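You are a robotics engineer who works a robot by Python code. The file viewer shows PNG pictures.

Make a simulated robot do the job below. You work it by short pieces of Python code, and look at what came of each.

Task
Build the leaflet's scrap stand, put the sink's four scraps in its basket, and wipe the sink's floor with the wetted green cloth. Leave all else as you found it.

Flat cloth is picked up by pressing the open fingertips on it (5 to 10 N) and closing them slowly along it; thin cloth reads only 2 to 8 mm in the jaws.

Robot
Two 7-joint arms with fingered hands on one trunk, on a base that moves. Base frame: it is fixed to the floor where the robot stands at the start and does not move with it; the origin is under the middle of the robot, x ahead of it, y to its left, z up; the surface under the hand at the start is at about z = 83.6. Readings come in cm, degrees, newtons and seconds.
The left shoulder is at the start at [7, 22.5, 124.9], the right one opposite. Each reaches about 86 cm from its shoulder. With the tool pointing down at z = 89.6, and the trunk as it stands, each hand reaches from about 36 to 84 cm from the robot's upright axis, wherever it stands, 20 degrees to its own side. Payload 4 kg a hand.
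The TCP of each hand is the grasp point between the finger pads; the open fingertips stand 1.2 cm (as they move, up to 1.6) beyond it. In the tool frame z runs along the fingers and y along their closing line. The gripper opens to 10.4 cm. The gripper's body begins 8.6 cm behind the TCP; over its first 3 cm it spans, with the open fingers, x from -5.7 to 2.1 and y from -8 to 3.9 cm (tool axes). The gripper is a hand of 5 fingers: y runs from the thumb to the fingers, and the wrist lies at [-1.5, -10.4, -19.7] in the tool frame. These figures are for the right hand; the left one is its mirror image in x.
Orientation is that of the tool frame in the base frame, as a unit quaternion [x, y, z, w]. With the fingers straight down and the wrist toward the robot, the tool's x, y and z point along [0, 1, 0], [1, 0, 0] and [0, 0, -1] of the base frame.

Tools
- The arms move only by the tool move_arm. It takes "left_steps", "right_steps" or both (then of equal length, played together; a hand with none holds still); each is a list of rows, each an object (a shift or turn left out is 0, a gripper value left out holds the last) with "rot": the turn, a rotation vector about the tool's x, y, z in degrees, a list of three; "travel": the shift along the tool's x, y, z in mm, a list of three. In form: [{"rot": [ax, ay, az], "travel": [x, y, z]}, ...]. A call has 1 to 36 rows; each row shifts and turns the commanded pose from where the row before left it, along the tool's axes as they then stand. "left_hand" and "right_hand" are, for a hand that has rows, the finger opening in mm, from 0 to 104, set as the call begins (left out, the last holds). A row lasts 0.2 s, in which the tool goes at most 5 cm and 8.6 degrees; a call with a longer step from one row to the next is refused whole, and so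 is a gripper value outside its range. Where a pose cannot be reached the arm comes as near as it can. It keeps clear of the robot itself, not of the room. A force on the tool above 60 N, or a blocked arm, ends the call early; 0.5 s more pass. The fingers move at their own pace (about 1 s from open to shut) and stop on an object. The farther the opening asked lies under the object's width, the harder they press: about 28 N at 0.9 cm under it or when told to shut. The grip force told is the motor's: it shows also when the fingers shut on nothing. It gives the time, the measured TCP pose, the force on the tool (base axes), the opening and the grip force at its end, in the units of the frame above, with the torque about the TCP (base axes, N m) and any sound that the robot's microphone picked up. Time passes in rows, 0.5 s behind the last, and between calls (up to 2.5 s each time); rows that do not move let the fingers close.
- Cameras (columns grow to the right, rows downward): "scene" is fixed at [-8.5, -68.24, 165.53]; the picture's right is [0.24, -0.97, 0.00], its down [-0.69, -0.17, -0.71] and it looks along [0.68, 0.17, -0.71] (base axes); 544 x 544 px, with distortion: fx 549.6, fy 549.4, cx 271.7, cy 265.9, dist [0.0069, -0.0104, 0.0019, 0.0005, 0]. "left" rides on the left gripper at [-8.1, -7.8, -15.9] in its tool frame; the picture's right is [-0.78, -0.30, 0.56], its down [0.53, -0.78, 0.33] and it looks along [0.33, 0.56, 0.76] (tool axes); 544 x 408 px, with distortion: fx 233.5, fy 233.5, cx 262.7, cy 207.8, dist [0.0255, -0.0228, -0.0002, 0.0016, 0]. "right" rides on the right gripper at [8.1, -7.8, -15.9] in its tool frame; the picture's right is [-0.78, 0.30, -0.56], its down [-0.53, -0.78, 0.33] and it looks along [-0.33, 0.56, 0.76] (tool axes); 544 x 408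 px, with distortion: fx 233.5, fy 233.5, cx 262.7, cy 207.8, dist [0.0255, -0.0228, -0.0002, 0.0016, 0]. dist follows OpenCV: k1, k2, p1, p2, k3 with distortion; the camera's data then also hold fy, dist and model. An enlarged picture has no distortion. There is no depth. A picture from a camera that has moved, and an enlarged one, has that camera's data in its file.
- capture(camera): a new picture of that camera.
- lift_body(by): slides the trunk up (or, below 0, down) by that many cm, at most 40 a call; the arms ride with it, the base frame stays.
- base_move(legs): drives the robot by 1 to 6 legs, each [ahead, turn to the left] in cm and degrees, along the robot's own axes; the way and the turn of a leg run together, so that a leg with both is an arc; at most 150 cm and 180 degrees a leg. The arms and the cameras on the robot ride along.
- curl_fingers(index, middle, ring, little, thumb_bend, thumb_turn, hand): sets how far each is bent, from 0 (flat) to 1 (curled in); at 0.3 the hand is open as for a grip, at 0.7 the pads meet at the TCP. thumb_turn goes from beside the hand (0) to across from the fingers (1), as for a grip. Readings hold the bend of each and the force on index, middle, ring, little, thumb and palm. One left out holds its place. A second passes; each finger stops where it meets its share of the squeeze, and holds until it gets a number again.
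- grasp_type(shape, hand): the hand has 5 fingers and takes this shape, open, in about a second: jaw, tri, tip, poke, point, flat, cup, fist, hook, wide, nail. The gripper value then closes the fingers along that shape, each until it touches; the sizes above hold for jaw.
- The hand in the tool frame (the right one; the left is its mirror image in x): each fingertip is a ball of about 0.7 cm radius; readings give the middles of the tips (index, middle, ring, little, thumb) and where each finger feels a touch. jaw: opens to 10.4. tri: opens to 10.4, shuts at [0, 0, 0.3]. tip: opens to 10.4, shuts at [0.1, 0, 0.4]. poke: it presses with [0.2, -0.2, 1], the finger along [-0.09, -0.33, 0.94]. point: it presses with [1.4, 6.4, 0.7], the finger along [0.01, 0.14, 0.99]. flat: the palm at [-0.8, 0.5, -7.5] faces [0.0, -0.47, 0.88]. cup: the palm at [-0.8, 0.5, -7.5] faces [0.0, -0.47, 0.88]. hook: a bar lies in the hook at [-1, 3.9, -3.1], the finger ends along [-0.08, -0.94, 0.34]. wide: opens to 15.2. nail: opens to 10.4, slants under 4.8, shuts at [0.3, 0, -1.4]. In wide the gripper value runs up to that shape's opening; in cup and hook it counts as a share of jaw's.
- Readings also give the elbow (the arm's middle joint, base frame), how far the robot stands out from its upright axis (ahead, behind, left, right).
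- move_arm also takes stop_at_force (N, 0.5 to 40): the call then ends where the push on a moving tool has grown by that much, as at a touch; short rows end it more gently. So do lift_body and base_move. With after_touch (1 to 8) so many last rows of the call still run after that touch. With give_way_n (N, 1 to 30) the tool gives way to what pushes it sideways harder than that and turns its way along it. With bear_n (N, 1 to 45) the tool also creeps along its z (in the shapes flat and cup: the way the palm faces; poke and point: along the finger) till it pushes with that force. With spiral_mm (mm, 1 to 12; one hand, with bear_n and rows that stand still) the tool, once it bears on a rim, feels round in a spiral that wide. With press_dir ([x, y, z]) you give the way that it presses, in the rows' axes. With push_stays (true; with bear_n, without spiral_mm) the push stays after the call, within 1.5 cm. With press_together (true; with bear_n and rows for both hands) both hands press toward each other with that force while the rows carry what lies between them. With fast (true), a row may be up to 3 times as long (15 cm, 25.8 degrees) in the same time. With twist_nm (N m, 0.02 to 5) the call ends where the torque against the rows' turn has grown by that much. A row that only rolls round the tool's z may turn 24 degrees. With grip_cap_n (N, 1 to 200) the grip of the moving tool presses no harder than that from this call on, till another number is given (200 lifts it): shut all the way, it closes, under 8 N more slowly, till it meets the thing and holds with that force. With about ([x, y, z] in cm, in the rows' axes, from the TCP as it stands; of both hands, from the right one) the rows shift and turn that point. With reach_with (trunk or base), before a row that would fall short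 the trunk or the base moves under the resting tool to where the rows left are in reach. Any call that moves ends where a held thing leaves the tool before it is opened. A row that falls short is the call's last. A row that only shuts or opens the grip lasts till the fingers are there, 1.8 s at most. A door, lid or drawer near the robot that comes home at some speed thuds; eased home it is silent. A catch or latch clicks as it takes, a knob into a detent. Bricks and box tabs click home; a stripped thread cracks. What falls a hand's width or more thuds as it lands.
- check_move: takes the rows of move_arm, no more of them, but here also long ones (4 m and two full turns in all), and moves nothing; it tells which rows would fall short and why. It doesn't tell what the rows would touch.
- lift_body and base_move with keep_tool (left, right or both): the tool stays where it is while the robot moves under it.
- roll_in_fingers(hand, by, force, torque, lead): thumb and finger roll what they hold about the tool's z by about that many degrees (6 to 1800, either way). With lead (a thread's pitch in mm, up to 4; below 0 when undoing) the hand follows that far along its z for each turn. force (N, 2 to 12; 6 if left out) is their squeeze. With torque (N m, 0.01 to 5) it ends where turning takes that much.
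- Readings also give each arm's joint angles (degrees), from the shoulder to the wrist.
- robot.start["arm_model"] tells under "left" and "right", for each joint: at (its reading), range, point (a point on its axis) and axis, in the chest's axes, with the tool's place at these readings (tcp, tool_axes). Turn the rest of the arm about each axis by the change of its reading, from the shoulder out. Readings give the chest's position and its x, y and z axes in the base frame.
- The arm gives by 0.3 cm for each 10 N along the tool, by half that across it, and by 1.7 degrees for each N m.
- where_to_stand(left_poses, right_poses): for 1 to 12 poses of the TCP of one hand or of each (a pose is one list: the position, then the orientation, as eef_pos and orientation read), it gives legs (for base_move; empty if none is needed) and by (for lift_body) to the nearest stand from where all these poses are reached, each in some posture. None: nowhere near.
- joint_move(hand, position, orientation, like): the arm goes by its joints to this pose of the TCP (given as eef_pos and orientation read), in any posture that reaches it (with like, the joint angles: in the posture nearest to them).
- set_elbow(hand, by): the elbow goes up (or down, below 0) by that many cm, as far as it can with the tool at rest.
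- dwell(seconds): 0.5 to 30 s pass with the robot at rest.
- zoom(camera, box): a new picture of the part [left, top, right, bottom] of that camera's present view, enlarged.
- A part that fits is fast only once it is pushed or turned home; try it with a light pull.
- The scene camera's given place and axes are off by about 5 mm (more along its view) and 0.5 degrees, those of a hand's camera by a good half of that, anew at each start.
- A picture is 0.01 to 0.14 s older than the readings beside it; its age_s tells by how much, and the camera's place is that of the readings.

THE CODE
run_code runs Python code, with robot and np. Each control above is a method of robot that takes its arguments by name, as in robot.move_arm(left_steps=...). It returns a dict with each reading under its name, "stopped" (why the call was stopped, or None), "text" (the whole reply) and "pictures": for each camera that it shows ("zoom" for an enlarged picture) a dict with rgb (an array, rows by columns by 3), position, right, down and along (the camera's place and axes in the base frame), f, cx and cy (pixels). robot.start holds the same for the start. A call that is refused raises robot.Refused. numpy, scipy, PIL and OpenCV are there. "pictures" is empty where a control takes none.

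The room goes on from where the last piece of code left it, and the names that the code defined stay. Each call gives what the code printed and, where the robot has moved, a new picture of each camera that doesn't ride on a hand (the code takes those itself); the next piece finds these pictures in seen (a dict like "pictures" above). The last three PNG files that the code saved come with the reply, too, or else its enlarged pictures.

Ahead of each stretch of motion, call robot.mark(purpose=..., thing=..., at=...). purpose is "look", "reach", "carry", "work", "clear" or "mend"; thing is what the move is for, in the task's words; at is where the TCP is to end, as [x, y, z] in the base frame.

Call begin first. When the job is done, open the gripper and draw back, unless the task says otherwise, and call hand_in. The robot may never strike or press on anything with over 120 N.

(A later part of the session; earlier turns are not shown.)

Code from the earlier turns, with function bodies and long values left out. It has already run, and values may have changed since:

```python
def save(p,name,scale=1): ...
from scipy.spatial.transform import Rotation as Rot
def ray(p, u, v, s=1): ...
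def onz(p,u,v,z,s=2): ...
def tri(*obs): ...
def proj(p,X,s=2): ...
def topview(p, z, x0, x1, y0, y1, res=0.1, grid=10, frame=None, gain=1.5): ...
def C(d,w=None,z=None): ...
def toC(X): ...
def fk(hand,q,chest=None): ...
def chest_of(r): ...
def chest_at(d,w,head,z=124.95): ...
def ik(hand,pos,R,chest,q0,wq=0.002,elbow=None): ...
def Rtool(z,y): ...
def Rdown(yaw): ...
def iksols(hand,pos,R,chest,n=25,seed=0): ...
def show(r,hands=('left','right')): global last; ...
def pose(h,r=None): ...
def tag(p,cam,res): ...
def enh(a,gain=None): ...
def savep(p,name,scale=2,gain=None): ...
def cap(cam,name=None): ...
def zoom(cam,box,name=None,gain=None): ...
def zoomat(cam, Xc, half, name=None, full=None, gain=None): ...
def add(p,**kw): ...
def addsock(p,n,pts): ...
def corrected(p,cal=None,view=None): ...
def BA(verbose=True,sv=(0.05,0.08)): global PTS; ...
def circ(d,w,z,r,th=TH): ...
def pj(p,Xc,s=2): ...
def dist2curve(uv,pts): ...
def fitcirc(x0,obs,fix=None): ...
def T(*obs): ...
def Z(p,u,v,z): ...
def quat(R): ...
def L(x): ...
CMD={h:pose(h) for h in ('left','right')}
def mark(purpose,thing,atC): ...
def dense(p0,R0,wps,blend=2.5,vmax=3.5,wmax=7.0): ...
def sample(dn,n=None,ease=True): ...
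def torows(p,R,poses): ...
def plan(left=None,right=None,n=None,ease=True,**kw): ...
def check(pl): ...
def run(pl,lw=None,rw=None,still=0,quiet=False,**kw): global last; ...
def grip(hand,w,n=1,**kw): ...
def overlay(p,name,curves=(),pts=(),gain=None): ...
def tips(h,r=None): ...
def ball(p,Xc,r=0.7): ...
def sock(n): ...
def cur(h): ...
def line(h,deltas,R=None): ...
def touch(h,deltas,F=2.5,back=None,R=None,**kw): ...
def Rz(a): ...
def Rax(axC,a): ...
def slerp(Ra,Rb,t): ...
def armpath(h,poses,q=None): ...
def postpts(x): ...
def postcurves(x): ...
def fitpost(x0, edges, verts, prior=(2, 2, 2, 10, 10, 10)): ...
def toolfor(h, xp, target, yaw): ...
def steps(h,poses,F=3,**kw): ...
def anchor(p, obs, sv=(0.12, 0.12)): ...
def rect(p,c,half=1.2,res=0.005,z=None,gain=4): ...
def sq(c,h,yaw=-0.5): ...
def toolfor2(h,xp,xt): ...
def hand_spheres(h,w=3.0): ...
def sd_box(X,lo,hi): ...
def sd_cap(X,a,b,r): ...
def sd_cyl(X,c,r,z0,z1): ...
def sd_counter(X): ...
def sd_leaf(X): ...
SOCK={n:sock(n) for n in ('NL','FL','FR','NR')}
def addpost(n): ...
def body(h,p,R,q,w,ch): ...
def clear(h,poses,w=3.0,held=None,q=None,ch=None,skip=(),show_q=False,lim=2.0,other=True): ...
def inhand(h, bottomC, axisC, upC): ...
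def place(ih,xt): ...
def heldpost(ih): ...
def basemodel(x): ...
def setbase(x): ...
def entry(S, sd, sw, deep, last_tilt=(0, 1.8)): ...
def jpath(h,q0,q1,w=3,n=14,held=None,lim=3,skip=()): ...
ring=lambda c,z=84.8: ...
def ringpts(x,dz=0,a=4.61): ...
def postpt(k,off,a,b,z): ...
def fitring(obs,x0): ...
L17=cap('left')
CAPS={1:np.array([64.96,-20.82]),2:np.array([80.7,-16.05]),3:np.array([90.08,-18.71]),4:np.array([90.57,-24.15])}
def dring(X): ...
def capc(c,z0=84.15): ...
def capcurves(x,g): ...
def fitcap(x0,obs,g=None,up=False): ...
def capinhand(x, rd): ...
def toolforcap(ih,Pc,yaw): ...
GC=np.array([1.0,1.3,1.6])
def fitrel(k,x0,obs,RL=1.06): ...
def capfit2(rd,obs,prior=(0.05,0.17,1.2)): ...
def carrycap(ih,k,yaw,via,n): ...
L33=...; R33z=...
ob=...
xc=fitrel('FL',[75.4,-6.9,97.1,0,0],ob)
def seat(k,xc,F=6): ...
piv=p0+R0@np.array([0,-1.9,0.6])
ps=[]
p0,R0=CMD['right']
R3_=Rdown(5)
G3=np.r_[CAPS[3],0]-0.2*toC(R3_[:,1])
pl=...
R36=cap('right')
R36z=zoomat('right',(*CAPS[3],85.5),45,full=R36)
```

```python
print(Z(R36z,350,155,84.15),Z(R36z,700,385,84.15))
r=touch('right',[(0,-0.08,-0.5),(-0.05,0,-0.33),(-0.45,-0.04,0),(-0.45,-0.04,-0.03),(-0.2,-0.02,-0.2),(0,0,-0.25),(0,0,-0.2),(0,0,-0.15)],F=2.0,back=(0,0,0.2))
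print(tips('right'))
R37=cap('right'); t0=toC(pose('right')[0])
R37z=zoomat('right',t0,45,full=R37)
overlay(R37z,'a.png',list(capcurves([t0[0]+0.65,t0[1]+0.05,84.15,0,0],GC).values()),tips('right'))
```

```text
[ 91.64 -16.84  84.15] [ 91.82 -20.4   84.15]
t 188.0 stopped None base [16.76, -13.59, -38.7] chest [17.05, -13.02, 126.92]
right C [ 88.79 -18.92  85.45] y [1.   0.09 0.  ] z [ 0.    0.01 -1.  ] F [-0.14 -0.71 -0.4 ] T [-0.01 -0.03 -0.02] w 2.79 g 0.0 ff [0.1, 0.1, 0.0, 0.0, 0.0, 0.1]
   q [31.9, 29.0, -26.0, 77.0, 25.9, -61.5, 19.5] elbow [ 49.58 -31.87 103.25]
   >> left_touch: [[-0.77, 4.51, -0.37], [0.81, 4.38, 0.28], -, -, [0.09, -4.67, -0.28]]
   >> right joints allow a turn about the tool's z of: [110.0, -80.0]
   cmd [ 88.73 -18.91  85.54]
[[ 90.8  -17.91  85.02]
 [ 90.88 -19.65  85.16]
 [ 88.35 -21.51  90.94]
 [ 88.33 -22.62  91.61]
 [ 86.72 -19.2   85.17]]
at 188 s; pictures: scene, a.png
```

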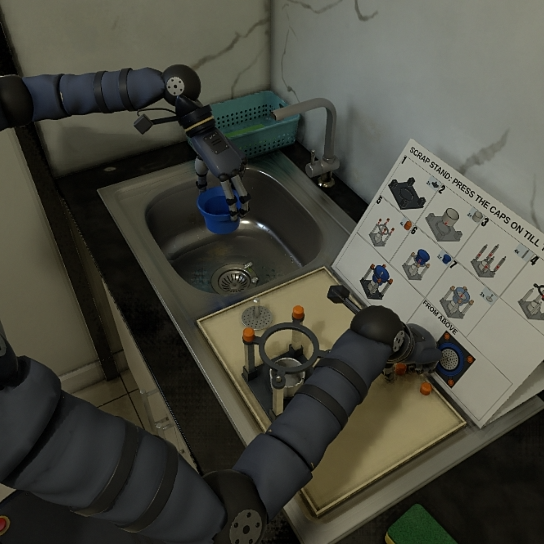

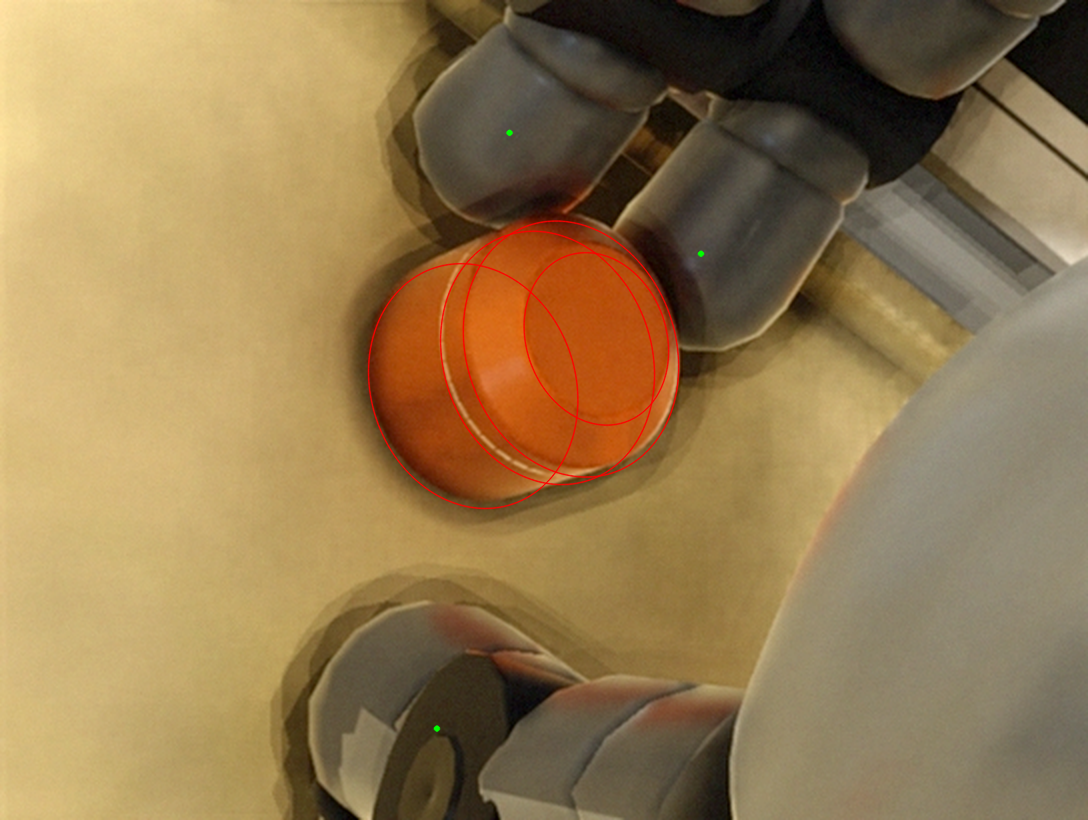

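```python
r=grip('right',0,n=4,grip_cap_n=8)
print(tips('right'))
mark('carry','cap',(SOCK['NR'][0],SOCK['NR'][1],96.8))
r=run(line('right',[(0,0,0.3),(-0.1,0,0.6),(-0.2,0,1.0)]))
R38=cap('right'); rd38=pose('right')
R38z=zoomat('right',toC(rd38[0])+np.array([0,0,0.1]),45,'b.png',full=R38)
```

```text
t 189.9 stopped None base [16.76, -13.59, -38.7] chest [17.05, -13.01, 126.93]
right C [ 88.81 -18.87  85.48] y [1.   0.09 0.  ] z [ 0.    0.01 -1.  ] F [-0.21 -0.21  1.1 ] T [ 0.04  0.02 -0.01] w 1.31 g 6.4 ff [3.3, 2.0, 0.0, 0.0, 5.1, 0.1]
   q [31.9, 29.0, -26.1, 77.1, 25.8, -61.5, 19.5] elbow [ 49.58 -31.87 103.25]
   >> left_touch: [[-0.75, 4.37, -0.44], [0.81, 4.44, 0.28], -, -, [0.12, -4.68, -0.3]]
   >> right_touch: [[0.56, 0.8, 0.29], [-0.57, 0.78, 0.31], -, -, [0.04, -0.77, 0.32]]
   >> right joints allow a turn about the tool's z of: [110.0, -80.0]
   err [ 0.08  0.04 -0.06] [ 0.32 -0.12 -0.1 ] rows 4
[[ 89.99 -18.    85.11]
 [ 90.06 -19.66  85.22]
 [ 88.31 -21.42  91.66]
 [ 88.37 -22.55  92.26]
 [ 87.53 -18.98  85.21]]
t 190.9 stopped None base [16.76, -13.59, -38.7] chest [17.03, -13.0, 126.93]
right C [ 88.52 -18.6   87.5 ] y [1.   0.09 0.  ] z [ 0.  0. -1.] F [ 0.14 -0.99 -0.2 ] T [0.01 0.02 0.03] w 1.17 g 7.2 ff [4.1, 3.2, 0.1, 0.0, 6.6, 0.0]
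   q [32.2, 29.8, -25.5, 80.4, 26.2, -64.6, 20.3] elbow [ 49.46 -32.32 103.29]
   >> left_touch: [[-0.84, 4.41, -0.37], [0.79, 4.38, 0.34], -, -, [0.09, -4.7, -0.28]]
   >> right_touch: [[0.59, 0.83, 0.46], [-0.62, 0.78, 0.26], -, -, [-0.03, -0.84, 0.38]]
   >> right joints allow a turn about the tool's z of: [110.0, -80.0]
   err [0.09 0.3  0.06] [ 0.28 -0.23 -0.1 ] rows 3
at 191 s; pictures: scene, b.png
```

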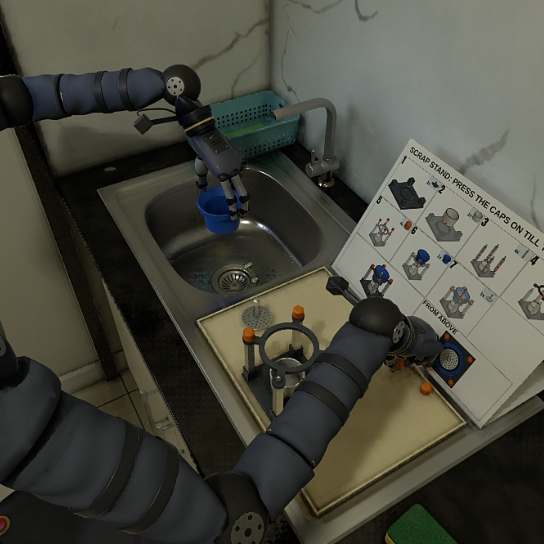

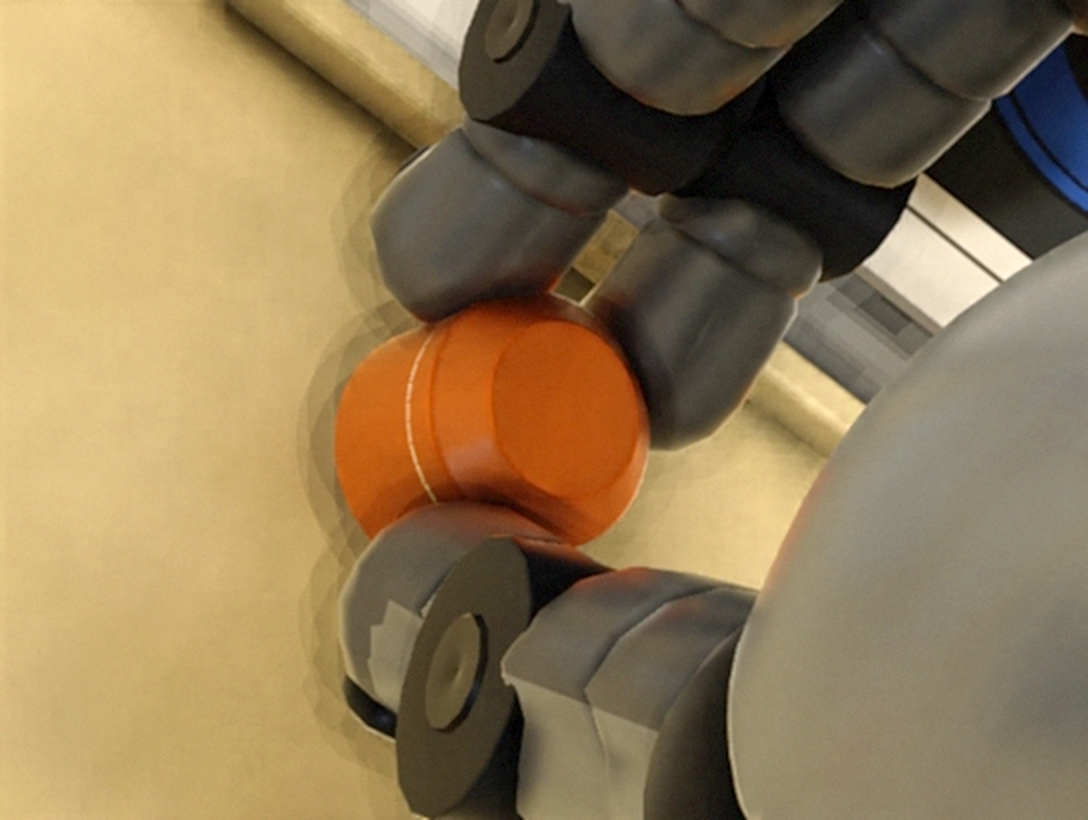

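```python
ih=capfit2(rd38,[(R38z,'b',[(375,352),(345,385),(335,435),(345,490),(368,538)]),(R38z,'s',[(436,330),(414,370),(408,415),(417,462),(436,501)]),(R38z,'t',[(492,400),(508,345),(552,321),(600,340),(632,385),(636,445),(615,482),(575,497),(520,465)]),(R38z,'e',[(545,293),(590,312),(650,440),(630,505),(580,545),(430,400)])],prior=(0,0.1,1.35))
print(tips('right')-toC(rd38[0]))
```

```text
[ 88.68 -18.66  86.08  -0.09   1.14] maxres 3.0 (array([-0.08,  0.14,  1.42]), array([ 0.  ,  0.02, -1.  ]))
[[ 1.09  0.87 -0.44]
 [ 1.24 -0.8  -0.26]
 [-0.3  -2.54  6.52]
 [-0.36 -3.66  6.94]
 [-1.28 -0.12 -0.28]]
at 191 s; pictures: none, as the robot has not moved
```

```python
R39z,S39,L39=carrycap(ih,'NR',20,[((87,-18.5,92.5),0),((82.5,-18,98),0.2),((76,-17.5,100),0.55),((68.5,-16.4,99.8),0.95)],15)
```

```text
[ 65.9  -16.04  98.56] [ 0.02  0.01 -1.  ]
0 [ 88.2 -18.9  88.1] [ 32.  30. -25.  82.  26. -66.  20.] 0.0 0.0 elb [ 49. -33. 103.]
4 [ 84.3 -18.2  95.8] [ 32.  35. -23.  98.  30. -79.  24.] 0.0 0.0 elb [ 49. -35. 105.]
8 [ 76.7 -17.5  99.7] [ 24.  42. -18. 117.  37. -86.  26.] 0.0 0.0 elb [ 45. -39. 105.]
12 [ 67.9 -16.3  99.4] [ 10.  48. -12. 134.  39. -85.  28.] 0.0 0.0 elb [ 39. -42. 105.]
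clearances<1.8: {('ring', 'tip'): (1.1, 12), ('ring', 'held'): (0.9, 12), ('postNR', 'tip'): (1.7, 12), ('postNR', 'held'): (1.8, 12)}
every row is in reach
t 194.3 stopped None base [16.76, -13.59, -38.7] chest [17.05, -13.01, 126.93]
right C [ 66.05 -15.72  98.54] y [0.94 0.34 0.02] z [ 0.02  0.01 -1.  ] F [-0.35 -0.21  0.3 ] T [-0.   -0.01  0.  ] w 1.33 g 7.9 ff [4.2, 3.4, 0.0, 0.0, 6.9, 0.0]
   q [6.5, 47.9, -12.4, 137.2, 37.1, -84.0, 29.4] elbow [ 38.07 -42.17 104.87]
   >> left_touch: [[-0.83, 4.46, -0.41], [0.84, 4.4, 0.34], -, -, [-0.02, -4.68, -0.2]]
   >> right_touch: [[0.6, 0.79, 0.34], [-0.51, 0.8, 0.29], -, -, [0.08, -0.71, 0.23]]
   >> right joints allow a turn about the tool's z of: [40.0, -230.0]
   err [ 0.15  0.32 -0.02] [-0.1   0.27 -0.42] rows 15
at 194 s; pictures: scene, a.png, b.png, c.png
```

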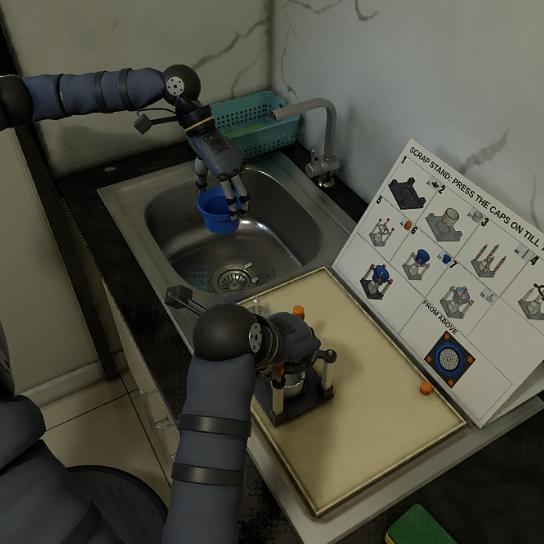

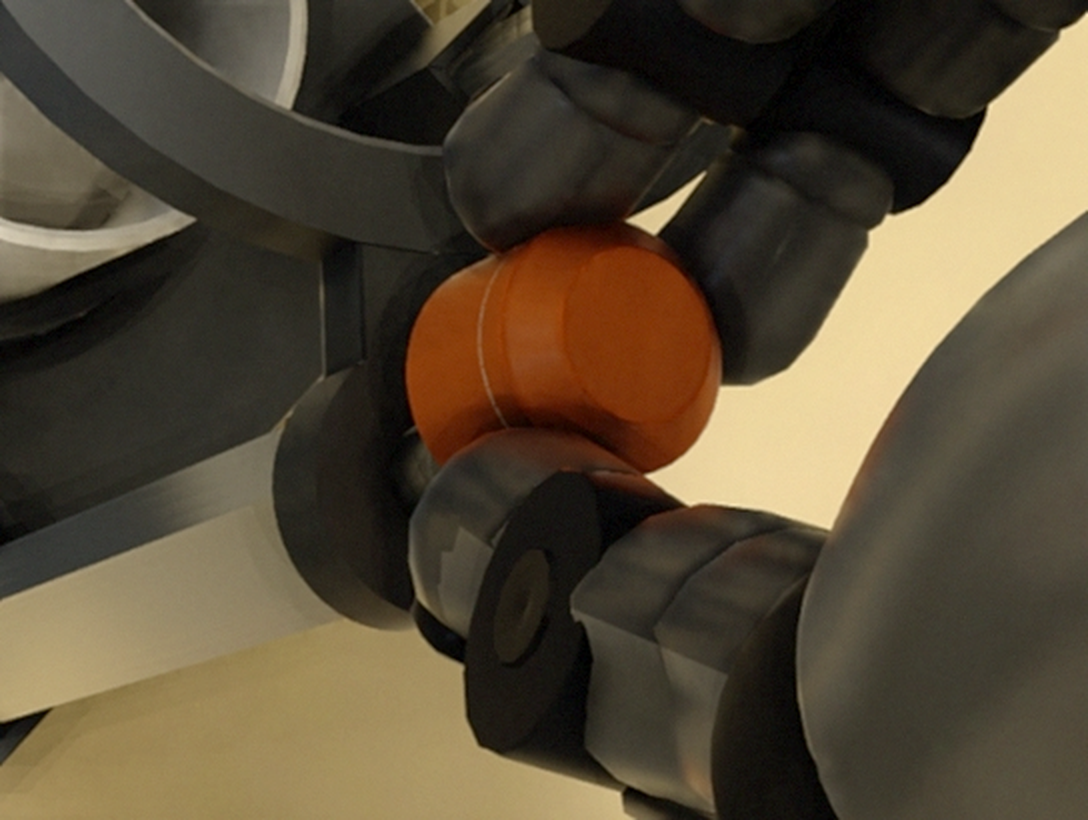

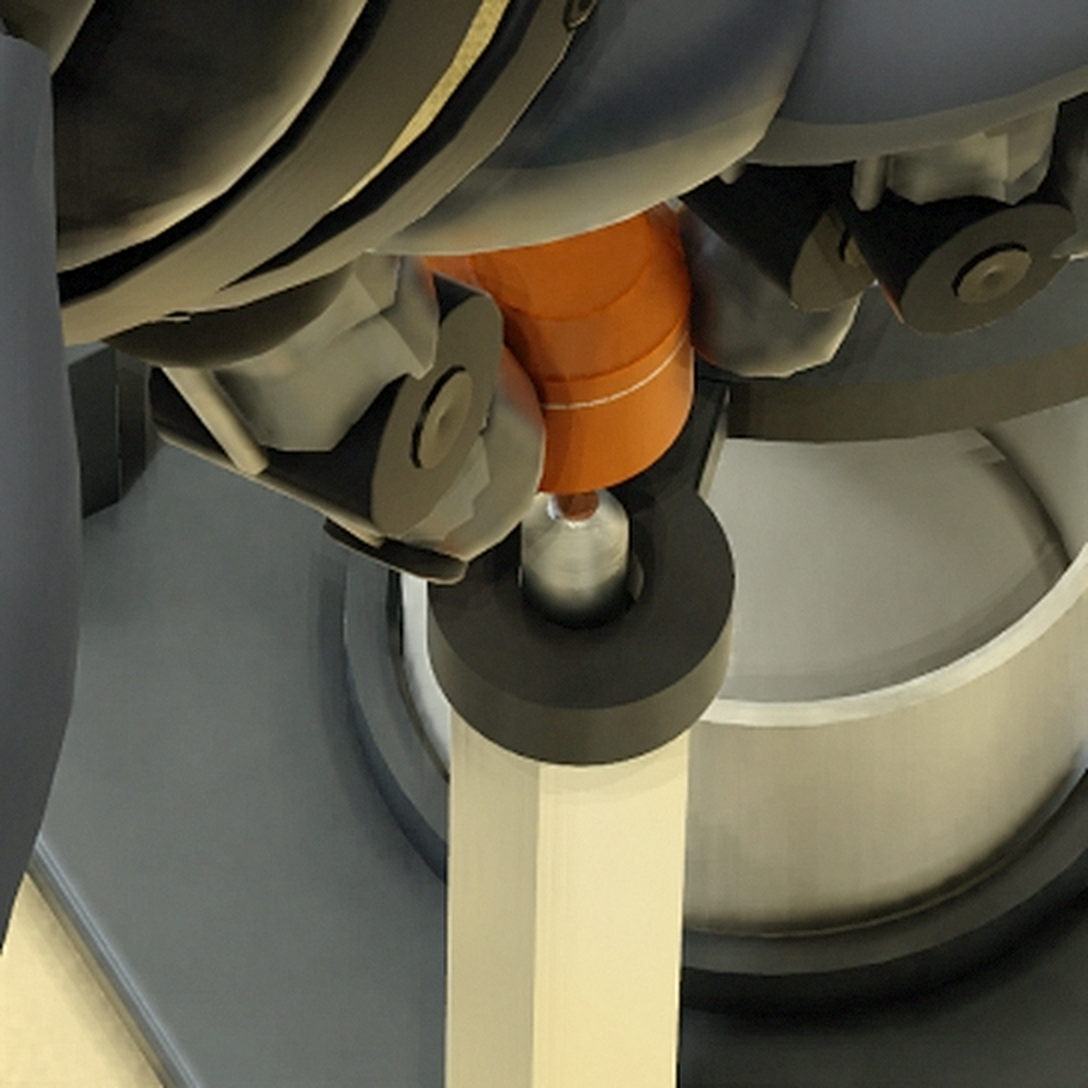

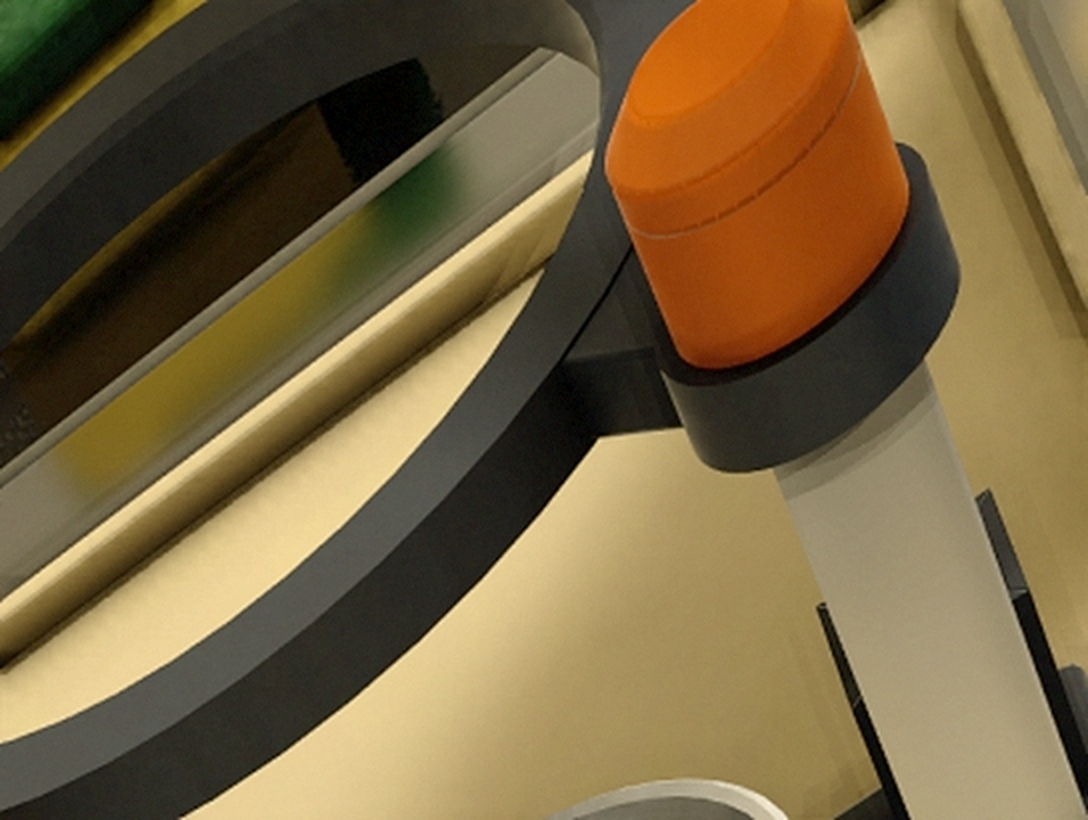

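```python
ob=[(R39z,'lb',[(292,410),(274,470),(282,535),(315,592),(360,622),(400,630)]),(R39z,'lt',[(325,410),(317,480),(335,545),(380,595)]),
(S39,'lt',[(428,585),(450,655),(510,697),(580,710),(660,692),(715,645),(735,575),(715,510)]),(S39,'lb',[(450,710),(510,752),(585,765),(660,747),(715,700)]),(S39,'pin',[(574,502)]),
(S39,'b',[(545,492),(600,490),(650,467),(685,420)]),(S39,'s',[(545,407),(600,402),(650,378),(683,338)]),(S39,'t',[(510,311),(560,321),(615,302),(650,255),(648,218)]),
(R39z,'b',[(450,277),(418,315),(407,365),(416,420),(440,465)]),(R39z,'s',[(502,257),(484,297),(479,345),(488,390),(507,428)]),(R39z,'t',[(564,325),(580,270),(625,247),(672,266),(704,311),(708,371),(687,408),(647,423),(592,391)])]
xc=fitrel('NR',[66.1,-16,97.1,0,0],ob)
if np.hypot(*(xc[:2]-SOCK['NR'][:2]))<0.6:
    r=seat('NR',xc)
    R40=cap('right')
    R40z=zoomat('right',(*SOCK['NR'][:2],96.5),45,'a.png',full=R40)
    S40=zoomat('scene',(*SOCK['NR'][:2],97),25,'b.png')
```

```text
cap [ 66.18 -15.57  97.27  -0.39  -0.2 ] rel pin [0.08 0.47 0.72] {'right194.3': array([ 0.11, -0.17, -0.17]), 'scene': array([ 0.01, -0.1 ,  0.07])} maxres 7.4
t 196.4 stopped None base [16.76, -13.58, -38.7] chest [17.03, -12.98, 126.93]
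right C [ 65.96 -16.35  96.86] y [0.94 0.33 0.02] z [ 0.02  0.01 -1.  ] F [0.07 0.07 3.9 ] T [0.   0.03 0.01] w 1.36 g 8.0 ff [4.8, 3.4, 0.0, 0.0, 7.5, 0.0]
   q [2.7, 48.4, -11.7, 136.0, 35.6, -80.0, 28.3] elbow [ 36.49 -42.58 104.87]
   >> left_touch: [[-0.8, 4.4, -0.45], [0.84, 4.43, 0.29], -, -, [0.18, -4.76, -0.22]]
   >> right_touch: [[0.66, 0.77, 0.25], [-0.6, 0.81, 0.34], -, -, [0.14, -0.69, 0.14]]
   >> right joints allow a turn about the tool's z of: [50.0, -230.0]
   >> heard: snap
   cmd [ 65.82 -16.51  96.67]
at 196 s; pictures: scene, a.png, b.png
```

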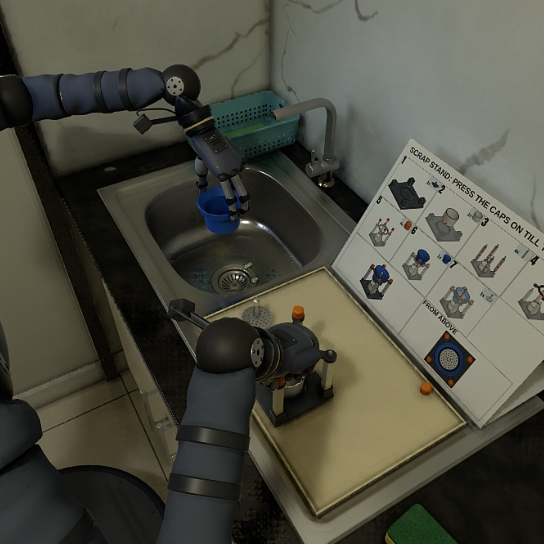

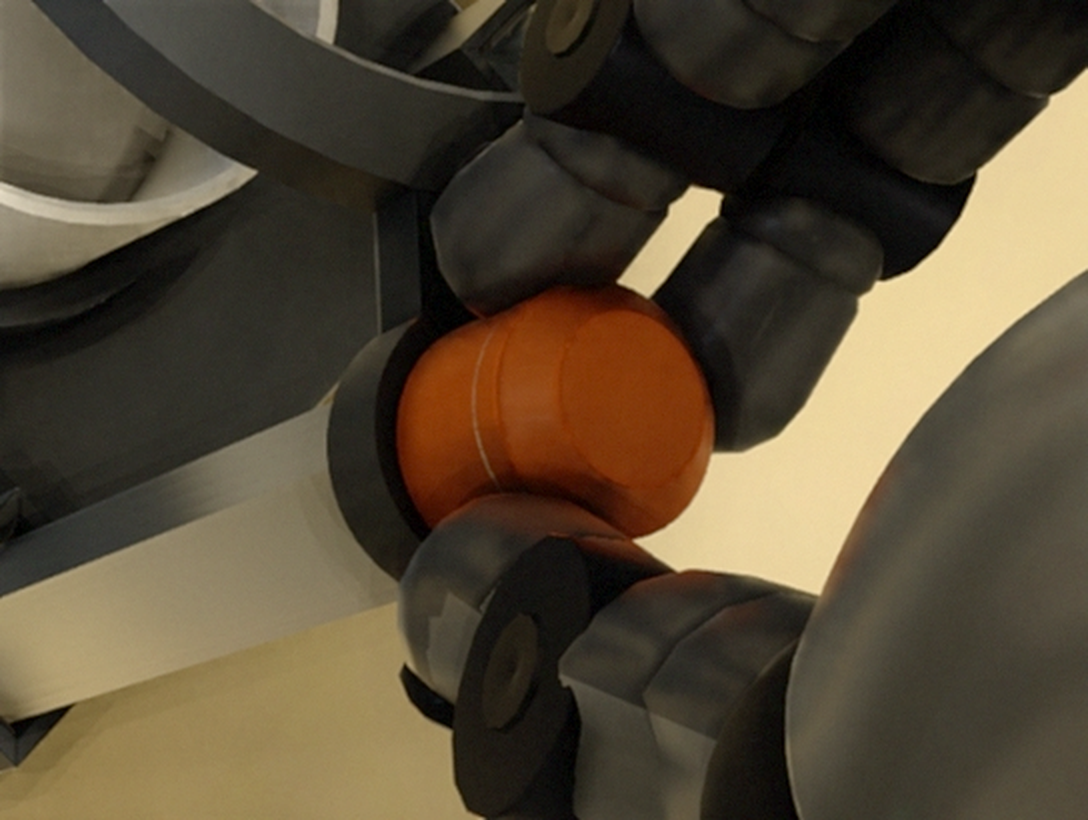

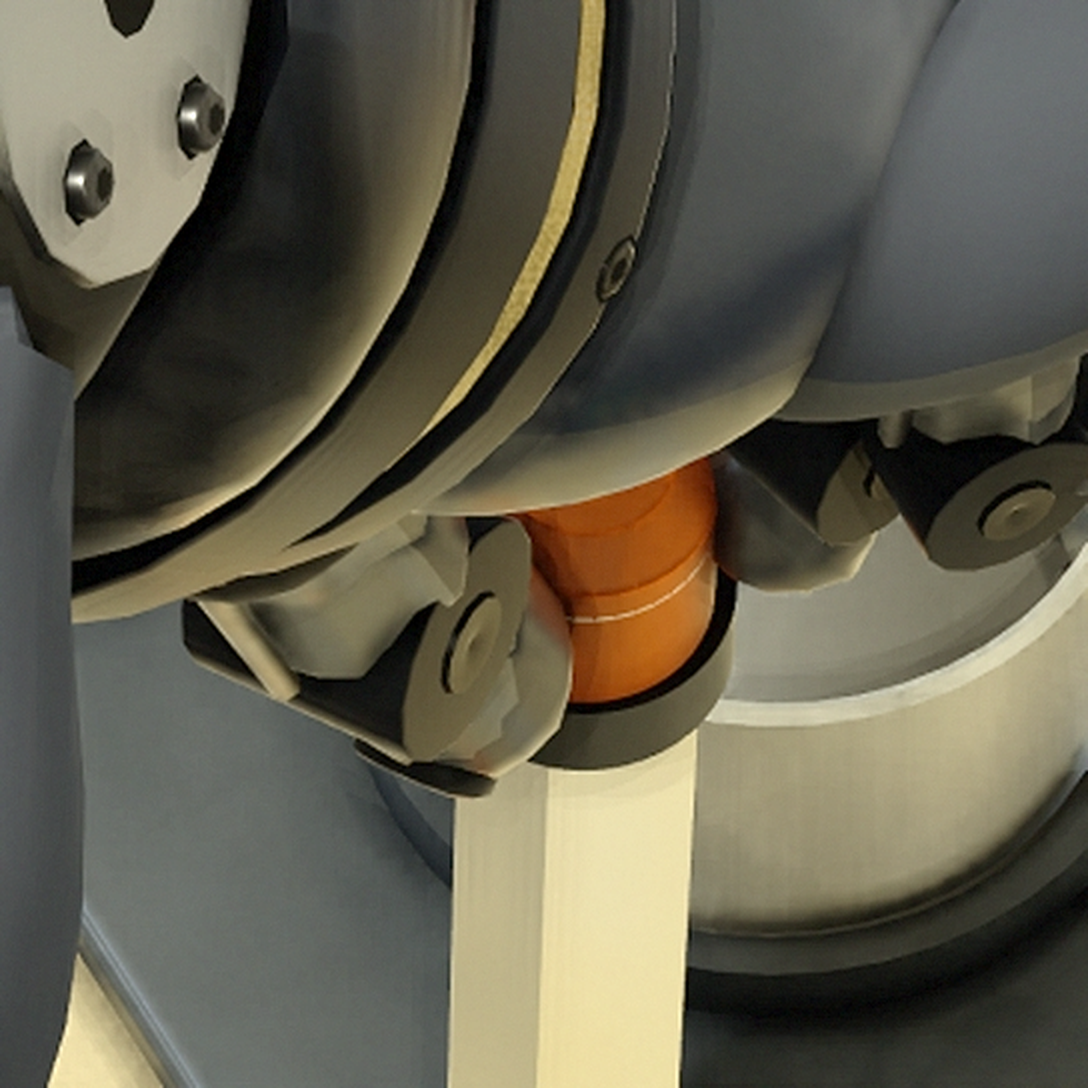

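```python
p0,R0=CMD['right']
R4_=Rdown(5); G4=np.r_[CAPS[4],0]-0.3*toC(R4_[:,1])+np.array([0,-0.12,0])
mark('clear','cap',toC(p0)+np.array([0,0,3]))
r=run(line('right',[(0,0,0.15),(0,0,0.15),(0,0,1.0),(0,0,1.6)]),rw=27)
mark('reach','cap',(G4[0]-1.5,G4[1],85.5))
pl=plan(right=[((70,-18.5,100.1),slerp(R0,R4_,0.2)),((80,-22,99.3),slerp(R0,R4_,0.6)),((87,-23.8,95.5),slerp(R0,R4_,0.95)),((G4[0]-0.4,G4[1],90.5),R4_),((G4[0],G4[1],87.1),R4_)],n=13)
clear('right',pl['right']+[(C(G4[0],G4[1],85.95),R4_)],w=2.8,show_q=4,lim=2)
r=run(pl)
print(tips('right'))
R41=cap('right')
R41z=zoomat('right',(*CAPS[4],85.5),45,full=R41)
overlay(R41z,'a.png',list(capcurves([*CAPS[4],84.15,0,0],GC).values()),tips('right'))
S41=zoomat('scene',(*SOCK['NR'][:2],96.5),25,'b.png')
```

```text
t 197.7 stopped None base [16.76, -13.59, -38.7] chest [17.05, -13.01, 126.92]
right C [ 66.04 -16.41  99.55] y [0.94 0.34 0.02] z [ 0.02  0.01 -1.  ] F [ 0.14 -0.14  0.3 ] T [ 0.    0.   -0.01] w 2.64 g 0.0 ff [0.1, 0.0, 0.0, 0.0, 0.0, 0.0]
   q [6.8, 49.3, -10.5, 137.9, 39.5, -84.7, 29.5] elbow [ 38.13 -42.71 105.3 ]
   >> left_touch: [[-0.77, 4.49, -0.33], [0.8, 4.39, 0.31], -, -, [0.02, -4.69, -0.23]]
   >> right joints allow a turn about the tool's z of: [40.0, -230.0]
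   err [ 0.21  0.1  -0.02] [-0.1   0.27 -0.42] rows 4
0 [ 66.6 -16.9  99.7] [  7.  50. -10. 137.  40. -84.  29.] 0.0 0.0 elb [ 38. -43. 106.]
4 [ 77.2 -21.   99.5] [ 22.  46. -14. 115.  41. -82.  22.] 0.0 0.0 elb [ 44. -41. 106.]
8 [ 87.1 -23.8  95. ] [ 33.  38. -20.  89.  35. -74.  16.] 0.0 0.0 elb [ 49. -36. 106.]
12 [ 90.3 -24.3  87.1] [ 34.  32. -22.  73.  32. -61.  12.] 0.0 0.0 elb [ 50. -34. 104.]
13 [ 90.3 -24.3  86. ] [ 33.  32. -23.  72.  32. -59.  11.] 0.0 0.0 elb [ 50. -33. 104.]
clearances<2: {('ring', 'tip'): (1.5, 0), ('leaflet', 'tip'): (0.8, 13), ('leaflet', 'fing'): (0.8, 13), ('counter', 'tip'): (0.7, 13)}
t 200.7 stopped None base [16.76, -13.59, -38.7] chest [17.04, -13.01, 126.93]
right C [ 90.28 -24.23  87.1 ] y [ 1.    0.09 -0.01] z [-0.01  0.   -1.  ] F [-1.13 -0.42 -0.4 ] T [-0.03 -0.01  0.03] w 2.67 g 0.0 ff [0.0, 0.0, 0.1, 0.0, 0.0, 0.0]
   q [33.9, 32.4, -22.5, 72.9, 31.9, -60.9, 11.8] elbow [ 49.91 -33.65 104.62]
   >> left_touch: [[-0.85, 4.37, -0.41], [0.79, 4.43, 0.3], -, -, [0.07, -4.66, -0.1]]
   >> right joints allow a turn about the tool's z of: [100.0, -70.0]
   err [0.01 0.07 0.  ] [0.12 0.32 0.05] rows 13
[[ 92.25 -23.14  86.71]
 [ 92.42 -24.84  86.66]
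 [ 89.81 -26.83  92.56]
 [ 89.9  -27.92  93.28]
 [ 88.26 -24.4   86.84]]
at 201 s; pictures: scene, a.png, b.png
```

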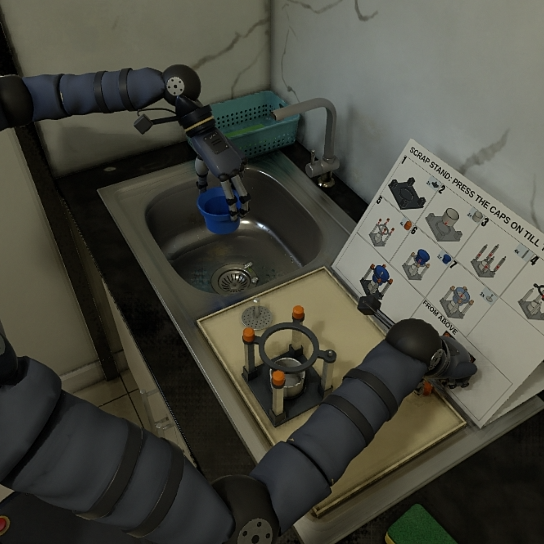

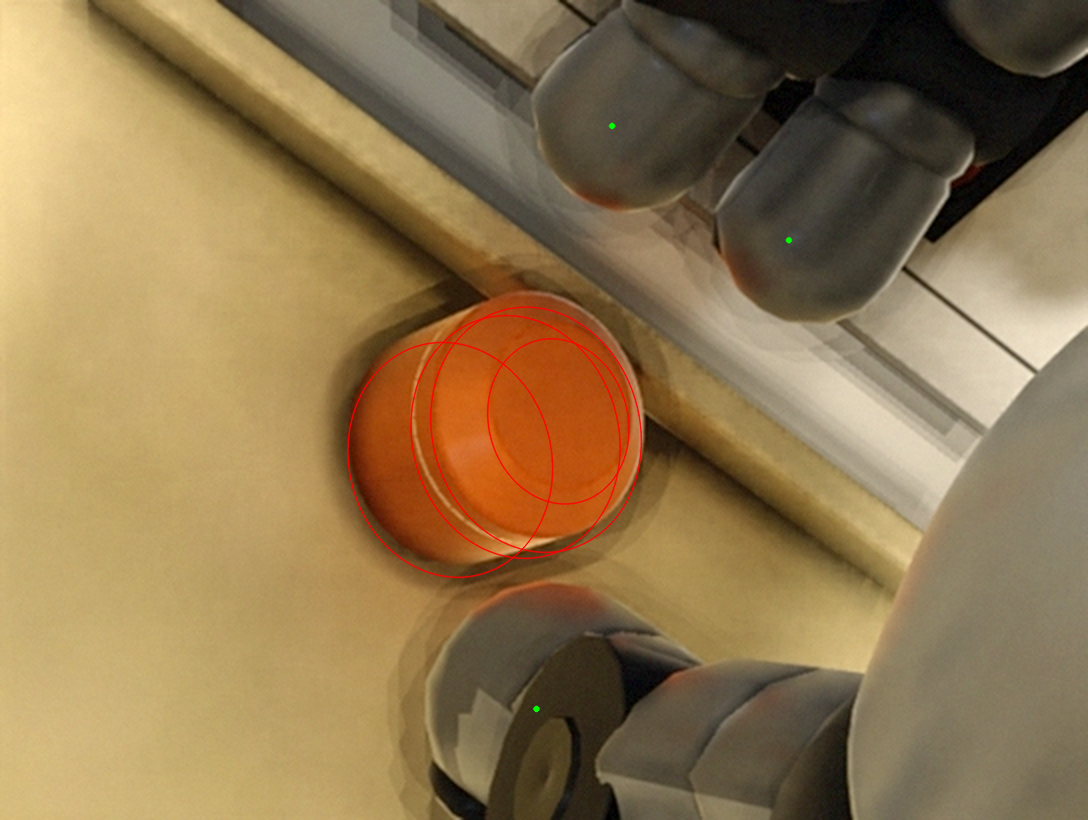

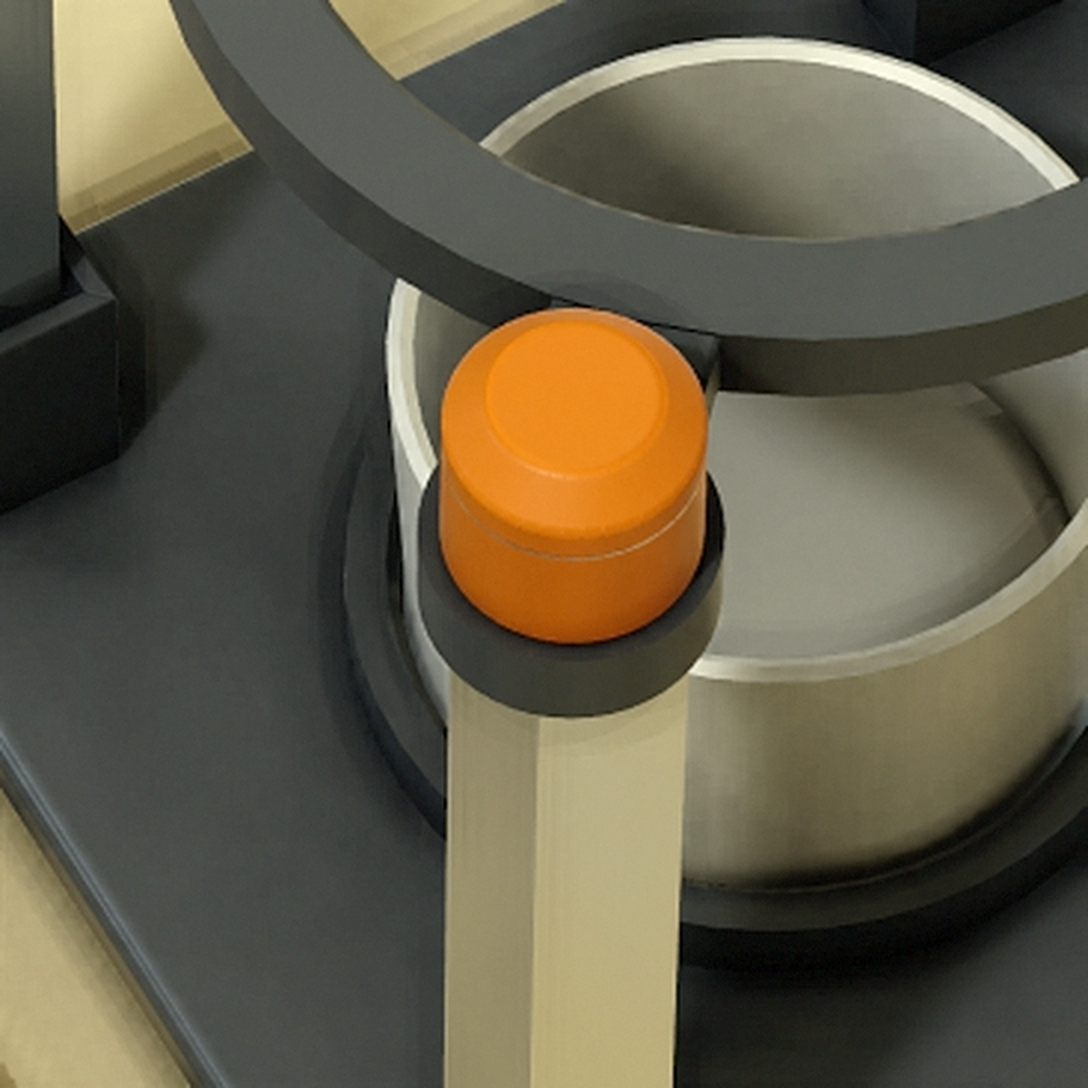

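```python
r=touch('right',[(0.05,0.05,-0.65),(0.02,0,-0.48),(-0.5,-0.04,0),(-0.55,-0.05,0),(-0.35,-0.03,-0.08),(-0.15,-0.01,-0.25),(0,0,-0.2),(0,0,-0.2),(0,0,-0.1)],F=2.0,back=(0,0,0.15))
print(tips('right'))
R42=cap('right'); t0=toC(pose('right')[0])
R42z=zoomat('right',t0,45,full=R42)
overlay(R42z,'a.png',list(capcurves([t0[0]+0.65,t0[1]+0.05,84.15,0,0],GC).values()),tips('right'))
```

```text
t 203.2 stopped stopped in row 10 (right hand): the force on the tool changed by as much as was asked; the commanded pose now lies on the row's line, as far along as the tool got base [16.76, -13.58, -38.7] chest [17.03, -12.99, 126.92]
right C [ 88.85 -24.22  85.42] y [1.   0.09 0.  ] z [ 0.  0. -1.] F [-0.78 -0.07  0.9 ] T [ 0.02 -0.01 -0.02] w 2.75 g 0.1 ff [0.1, 1.0, 0.0, 0.0, 0.1, 0.1]
   q [30.3, 33.0, -22.1, 75.2, 31.1, -59.3, 13.1] elbow [ 48.39 -34.29 103.66]
   >> left_touch: [[-0.79, 4.47, -0.47], [0.82, 4.34, 0.32], -, -, [-0.04, -4.73, -0.26]]
   >> right_touch: [-, [-0.83, 2.84, 0.52], -, -, -]
   >> right joints allow a turn about the tool's z of: [110.0, -70.0]
   >> stopped in row 10 (right hand): the force on the tool changed by as much as was asked; the commanded pose now lies on the row's line, as far along as the tool got
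   cmd [ 88.79 -24.38  85.42]
[[ 90.82 -23.13  85.04]
 [ 90.93 -24.95  85.07]
 [ 88.33 -26.82  90.87]
 [ 88.42 -27.91  91.6 ]
 [ 86.83 -24.39  85.15]]
at 203 s; pictures: scene, a.png
```

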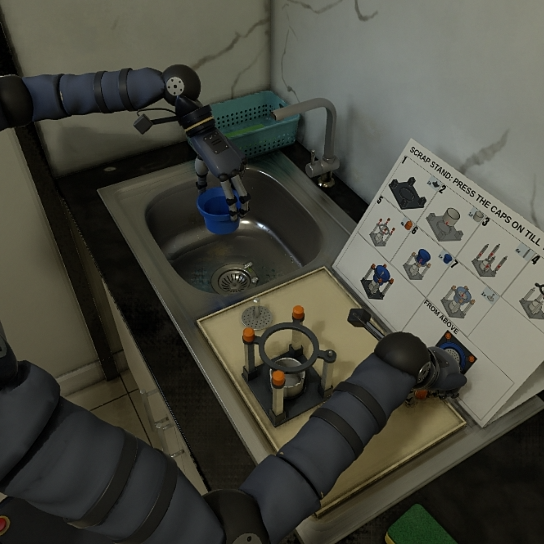

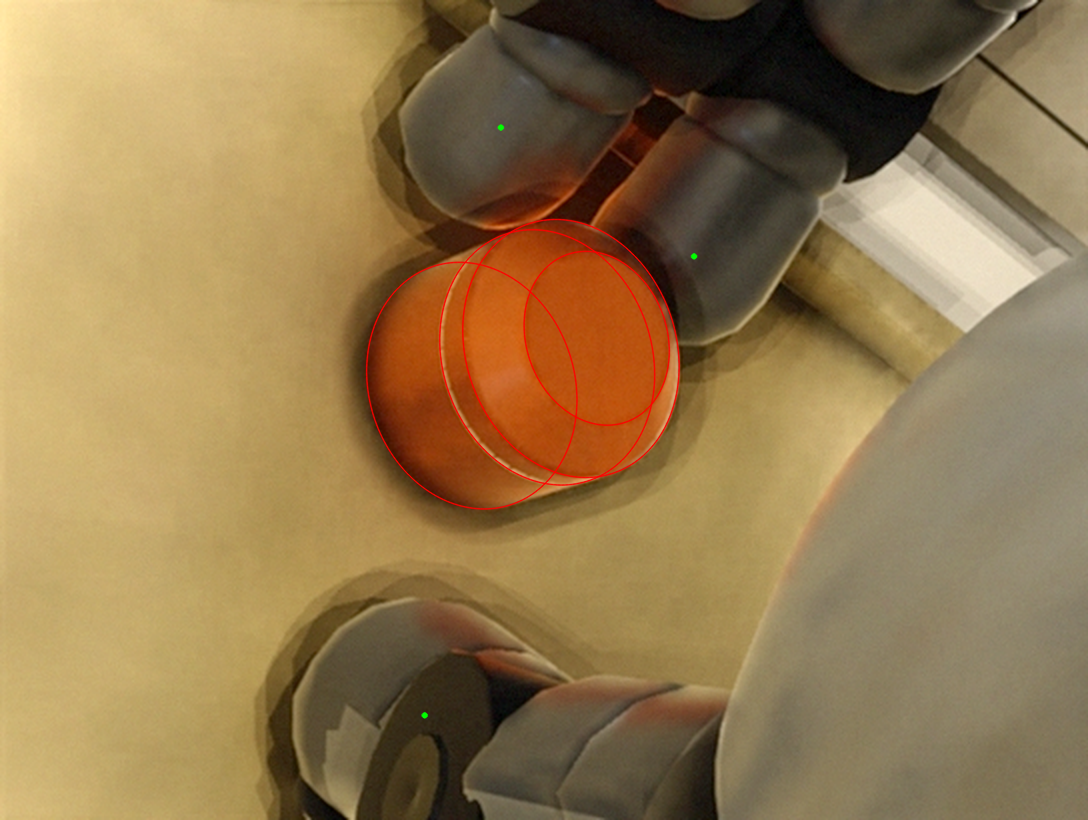

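```python
r=grip('right',0,n=4,grip_cap_n=8)
print(tips('right'))
mark('carry','cap',(SOCK['FR'][0],SOCK['FR'][1],96.8))
r=run(line('right',[(0,0,0.3),(-0.1,0,0.6),(-0.2,0.1,1.0)]))
R43=cap('right'); rd43=pose('right')
R43z=zoomat('right',toC(rd43[0])+np.array([0,0,0.1]),45,'b.png',full=R43)
print(tips('right')-toC(rd43[0]))
```

```text
t 204.7 stopped None base [16.76, -13.58, -38.7] chest [17.04, -13.0, 126.92]
right C [ 88.88 -24.23  85.4 ] y [ 1.    0.09 -0.  ] z [-0.  0. -1.] F [-0.64  0.21  0.8 ] T [ 0.02 -0.02 -0.03] w 1.27 g 8.1 ff [4.1, 2.5, 0.0, 0.1, 6.3, 0.0]
   q [30.4, 32.9, -22.1, 75.2, 31.2, -59.3, 13.0] elbow [ 48.37 -34.09 103.65]
   >> left_touch: [[-0.86, 4.53, -0.38], [0.77, 4.41, 0.26], -, -, [0.04, -4.7, -0.2]]
   >> right_touch: [[0.56, 0.67, 0.39], [-0.66, 0.82, 0.29], -, -, [-0.04, -0.8, 0.16]]
   >> right joints allow a turn about the tool's z of: [110.0, -70.0]
   err [ 0.09  0.14 -0.02] [0.04 0.11 0.05] rows 4
[[ 89.83 -23.24  85.02]
 [ 90.23 -25.13  85.11]
 [ 88.38 -26.74  91.31]
 [ 88.44 -27.86  91.79]
 [ 87.59 -24.43  85.17]]
t 205.8 stopped None base [16.76, -13.58, -38.7] chest [17.05, -13.01, 126.93]
right C [ 88.54 -24.11  87.34] y [1.   0.09 0.  ] z [ 0.  0. -1.] F [ 0.07 -0.64 -0.2 ] T [0.04 0.04 0.02] w 1.18 g 8.3 ff [3.3, 2.6, 0.1, 0.1, 6.3, 0.0]
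   q [30.4, 34.0, -21.6, 78.6, 31.5, -62.3, 14.1] elbow [ 48.34 -34.47 104.19]
   >> left_touch: [[-0.84, 4.39, -0.39], [0.82, 4.44, 0.27], -, -, [0.12, -4.71, -0.19]]
   >> right_touch: [[0.62, 0.67, 0.29], [-0.64, 0.87, 0.3], -, -, [-0.13, -0.79, 0.15]]
   >> right joints allow a turn about the tool's z of: [110.0, -80.0]
   err [0.05 0.17 0.02] [0.   0.   0.05] rows 3
[[ 0.96  0.99 -0.38]
 [ 1.35 -0.89 -0.29]
 [-0.37 -2.54  6.57]
 [-0.31 -3.72  6.94]
 [-1.29 -0.19 -0.23]]
at 206 s; pictures: scene, b.png
```

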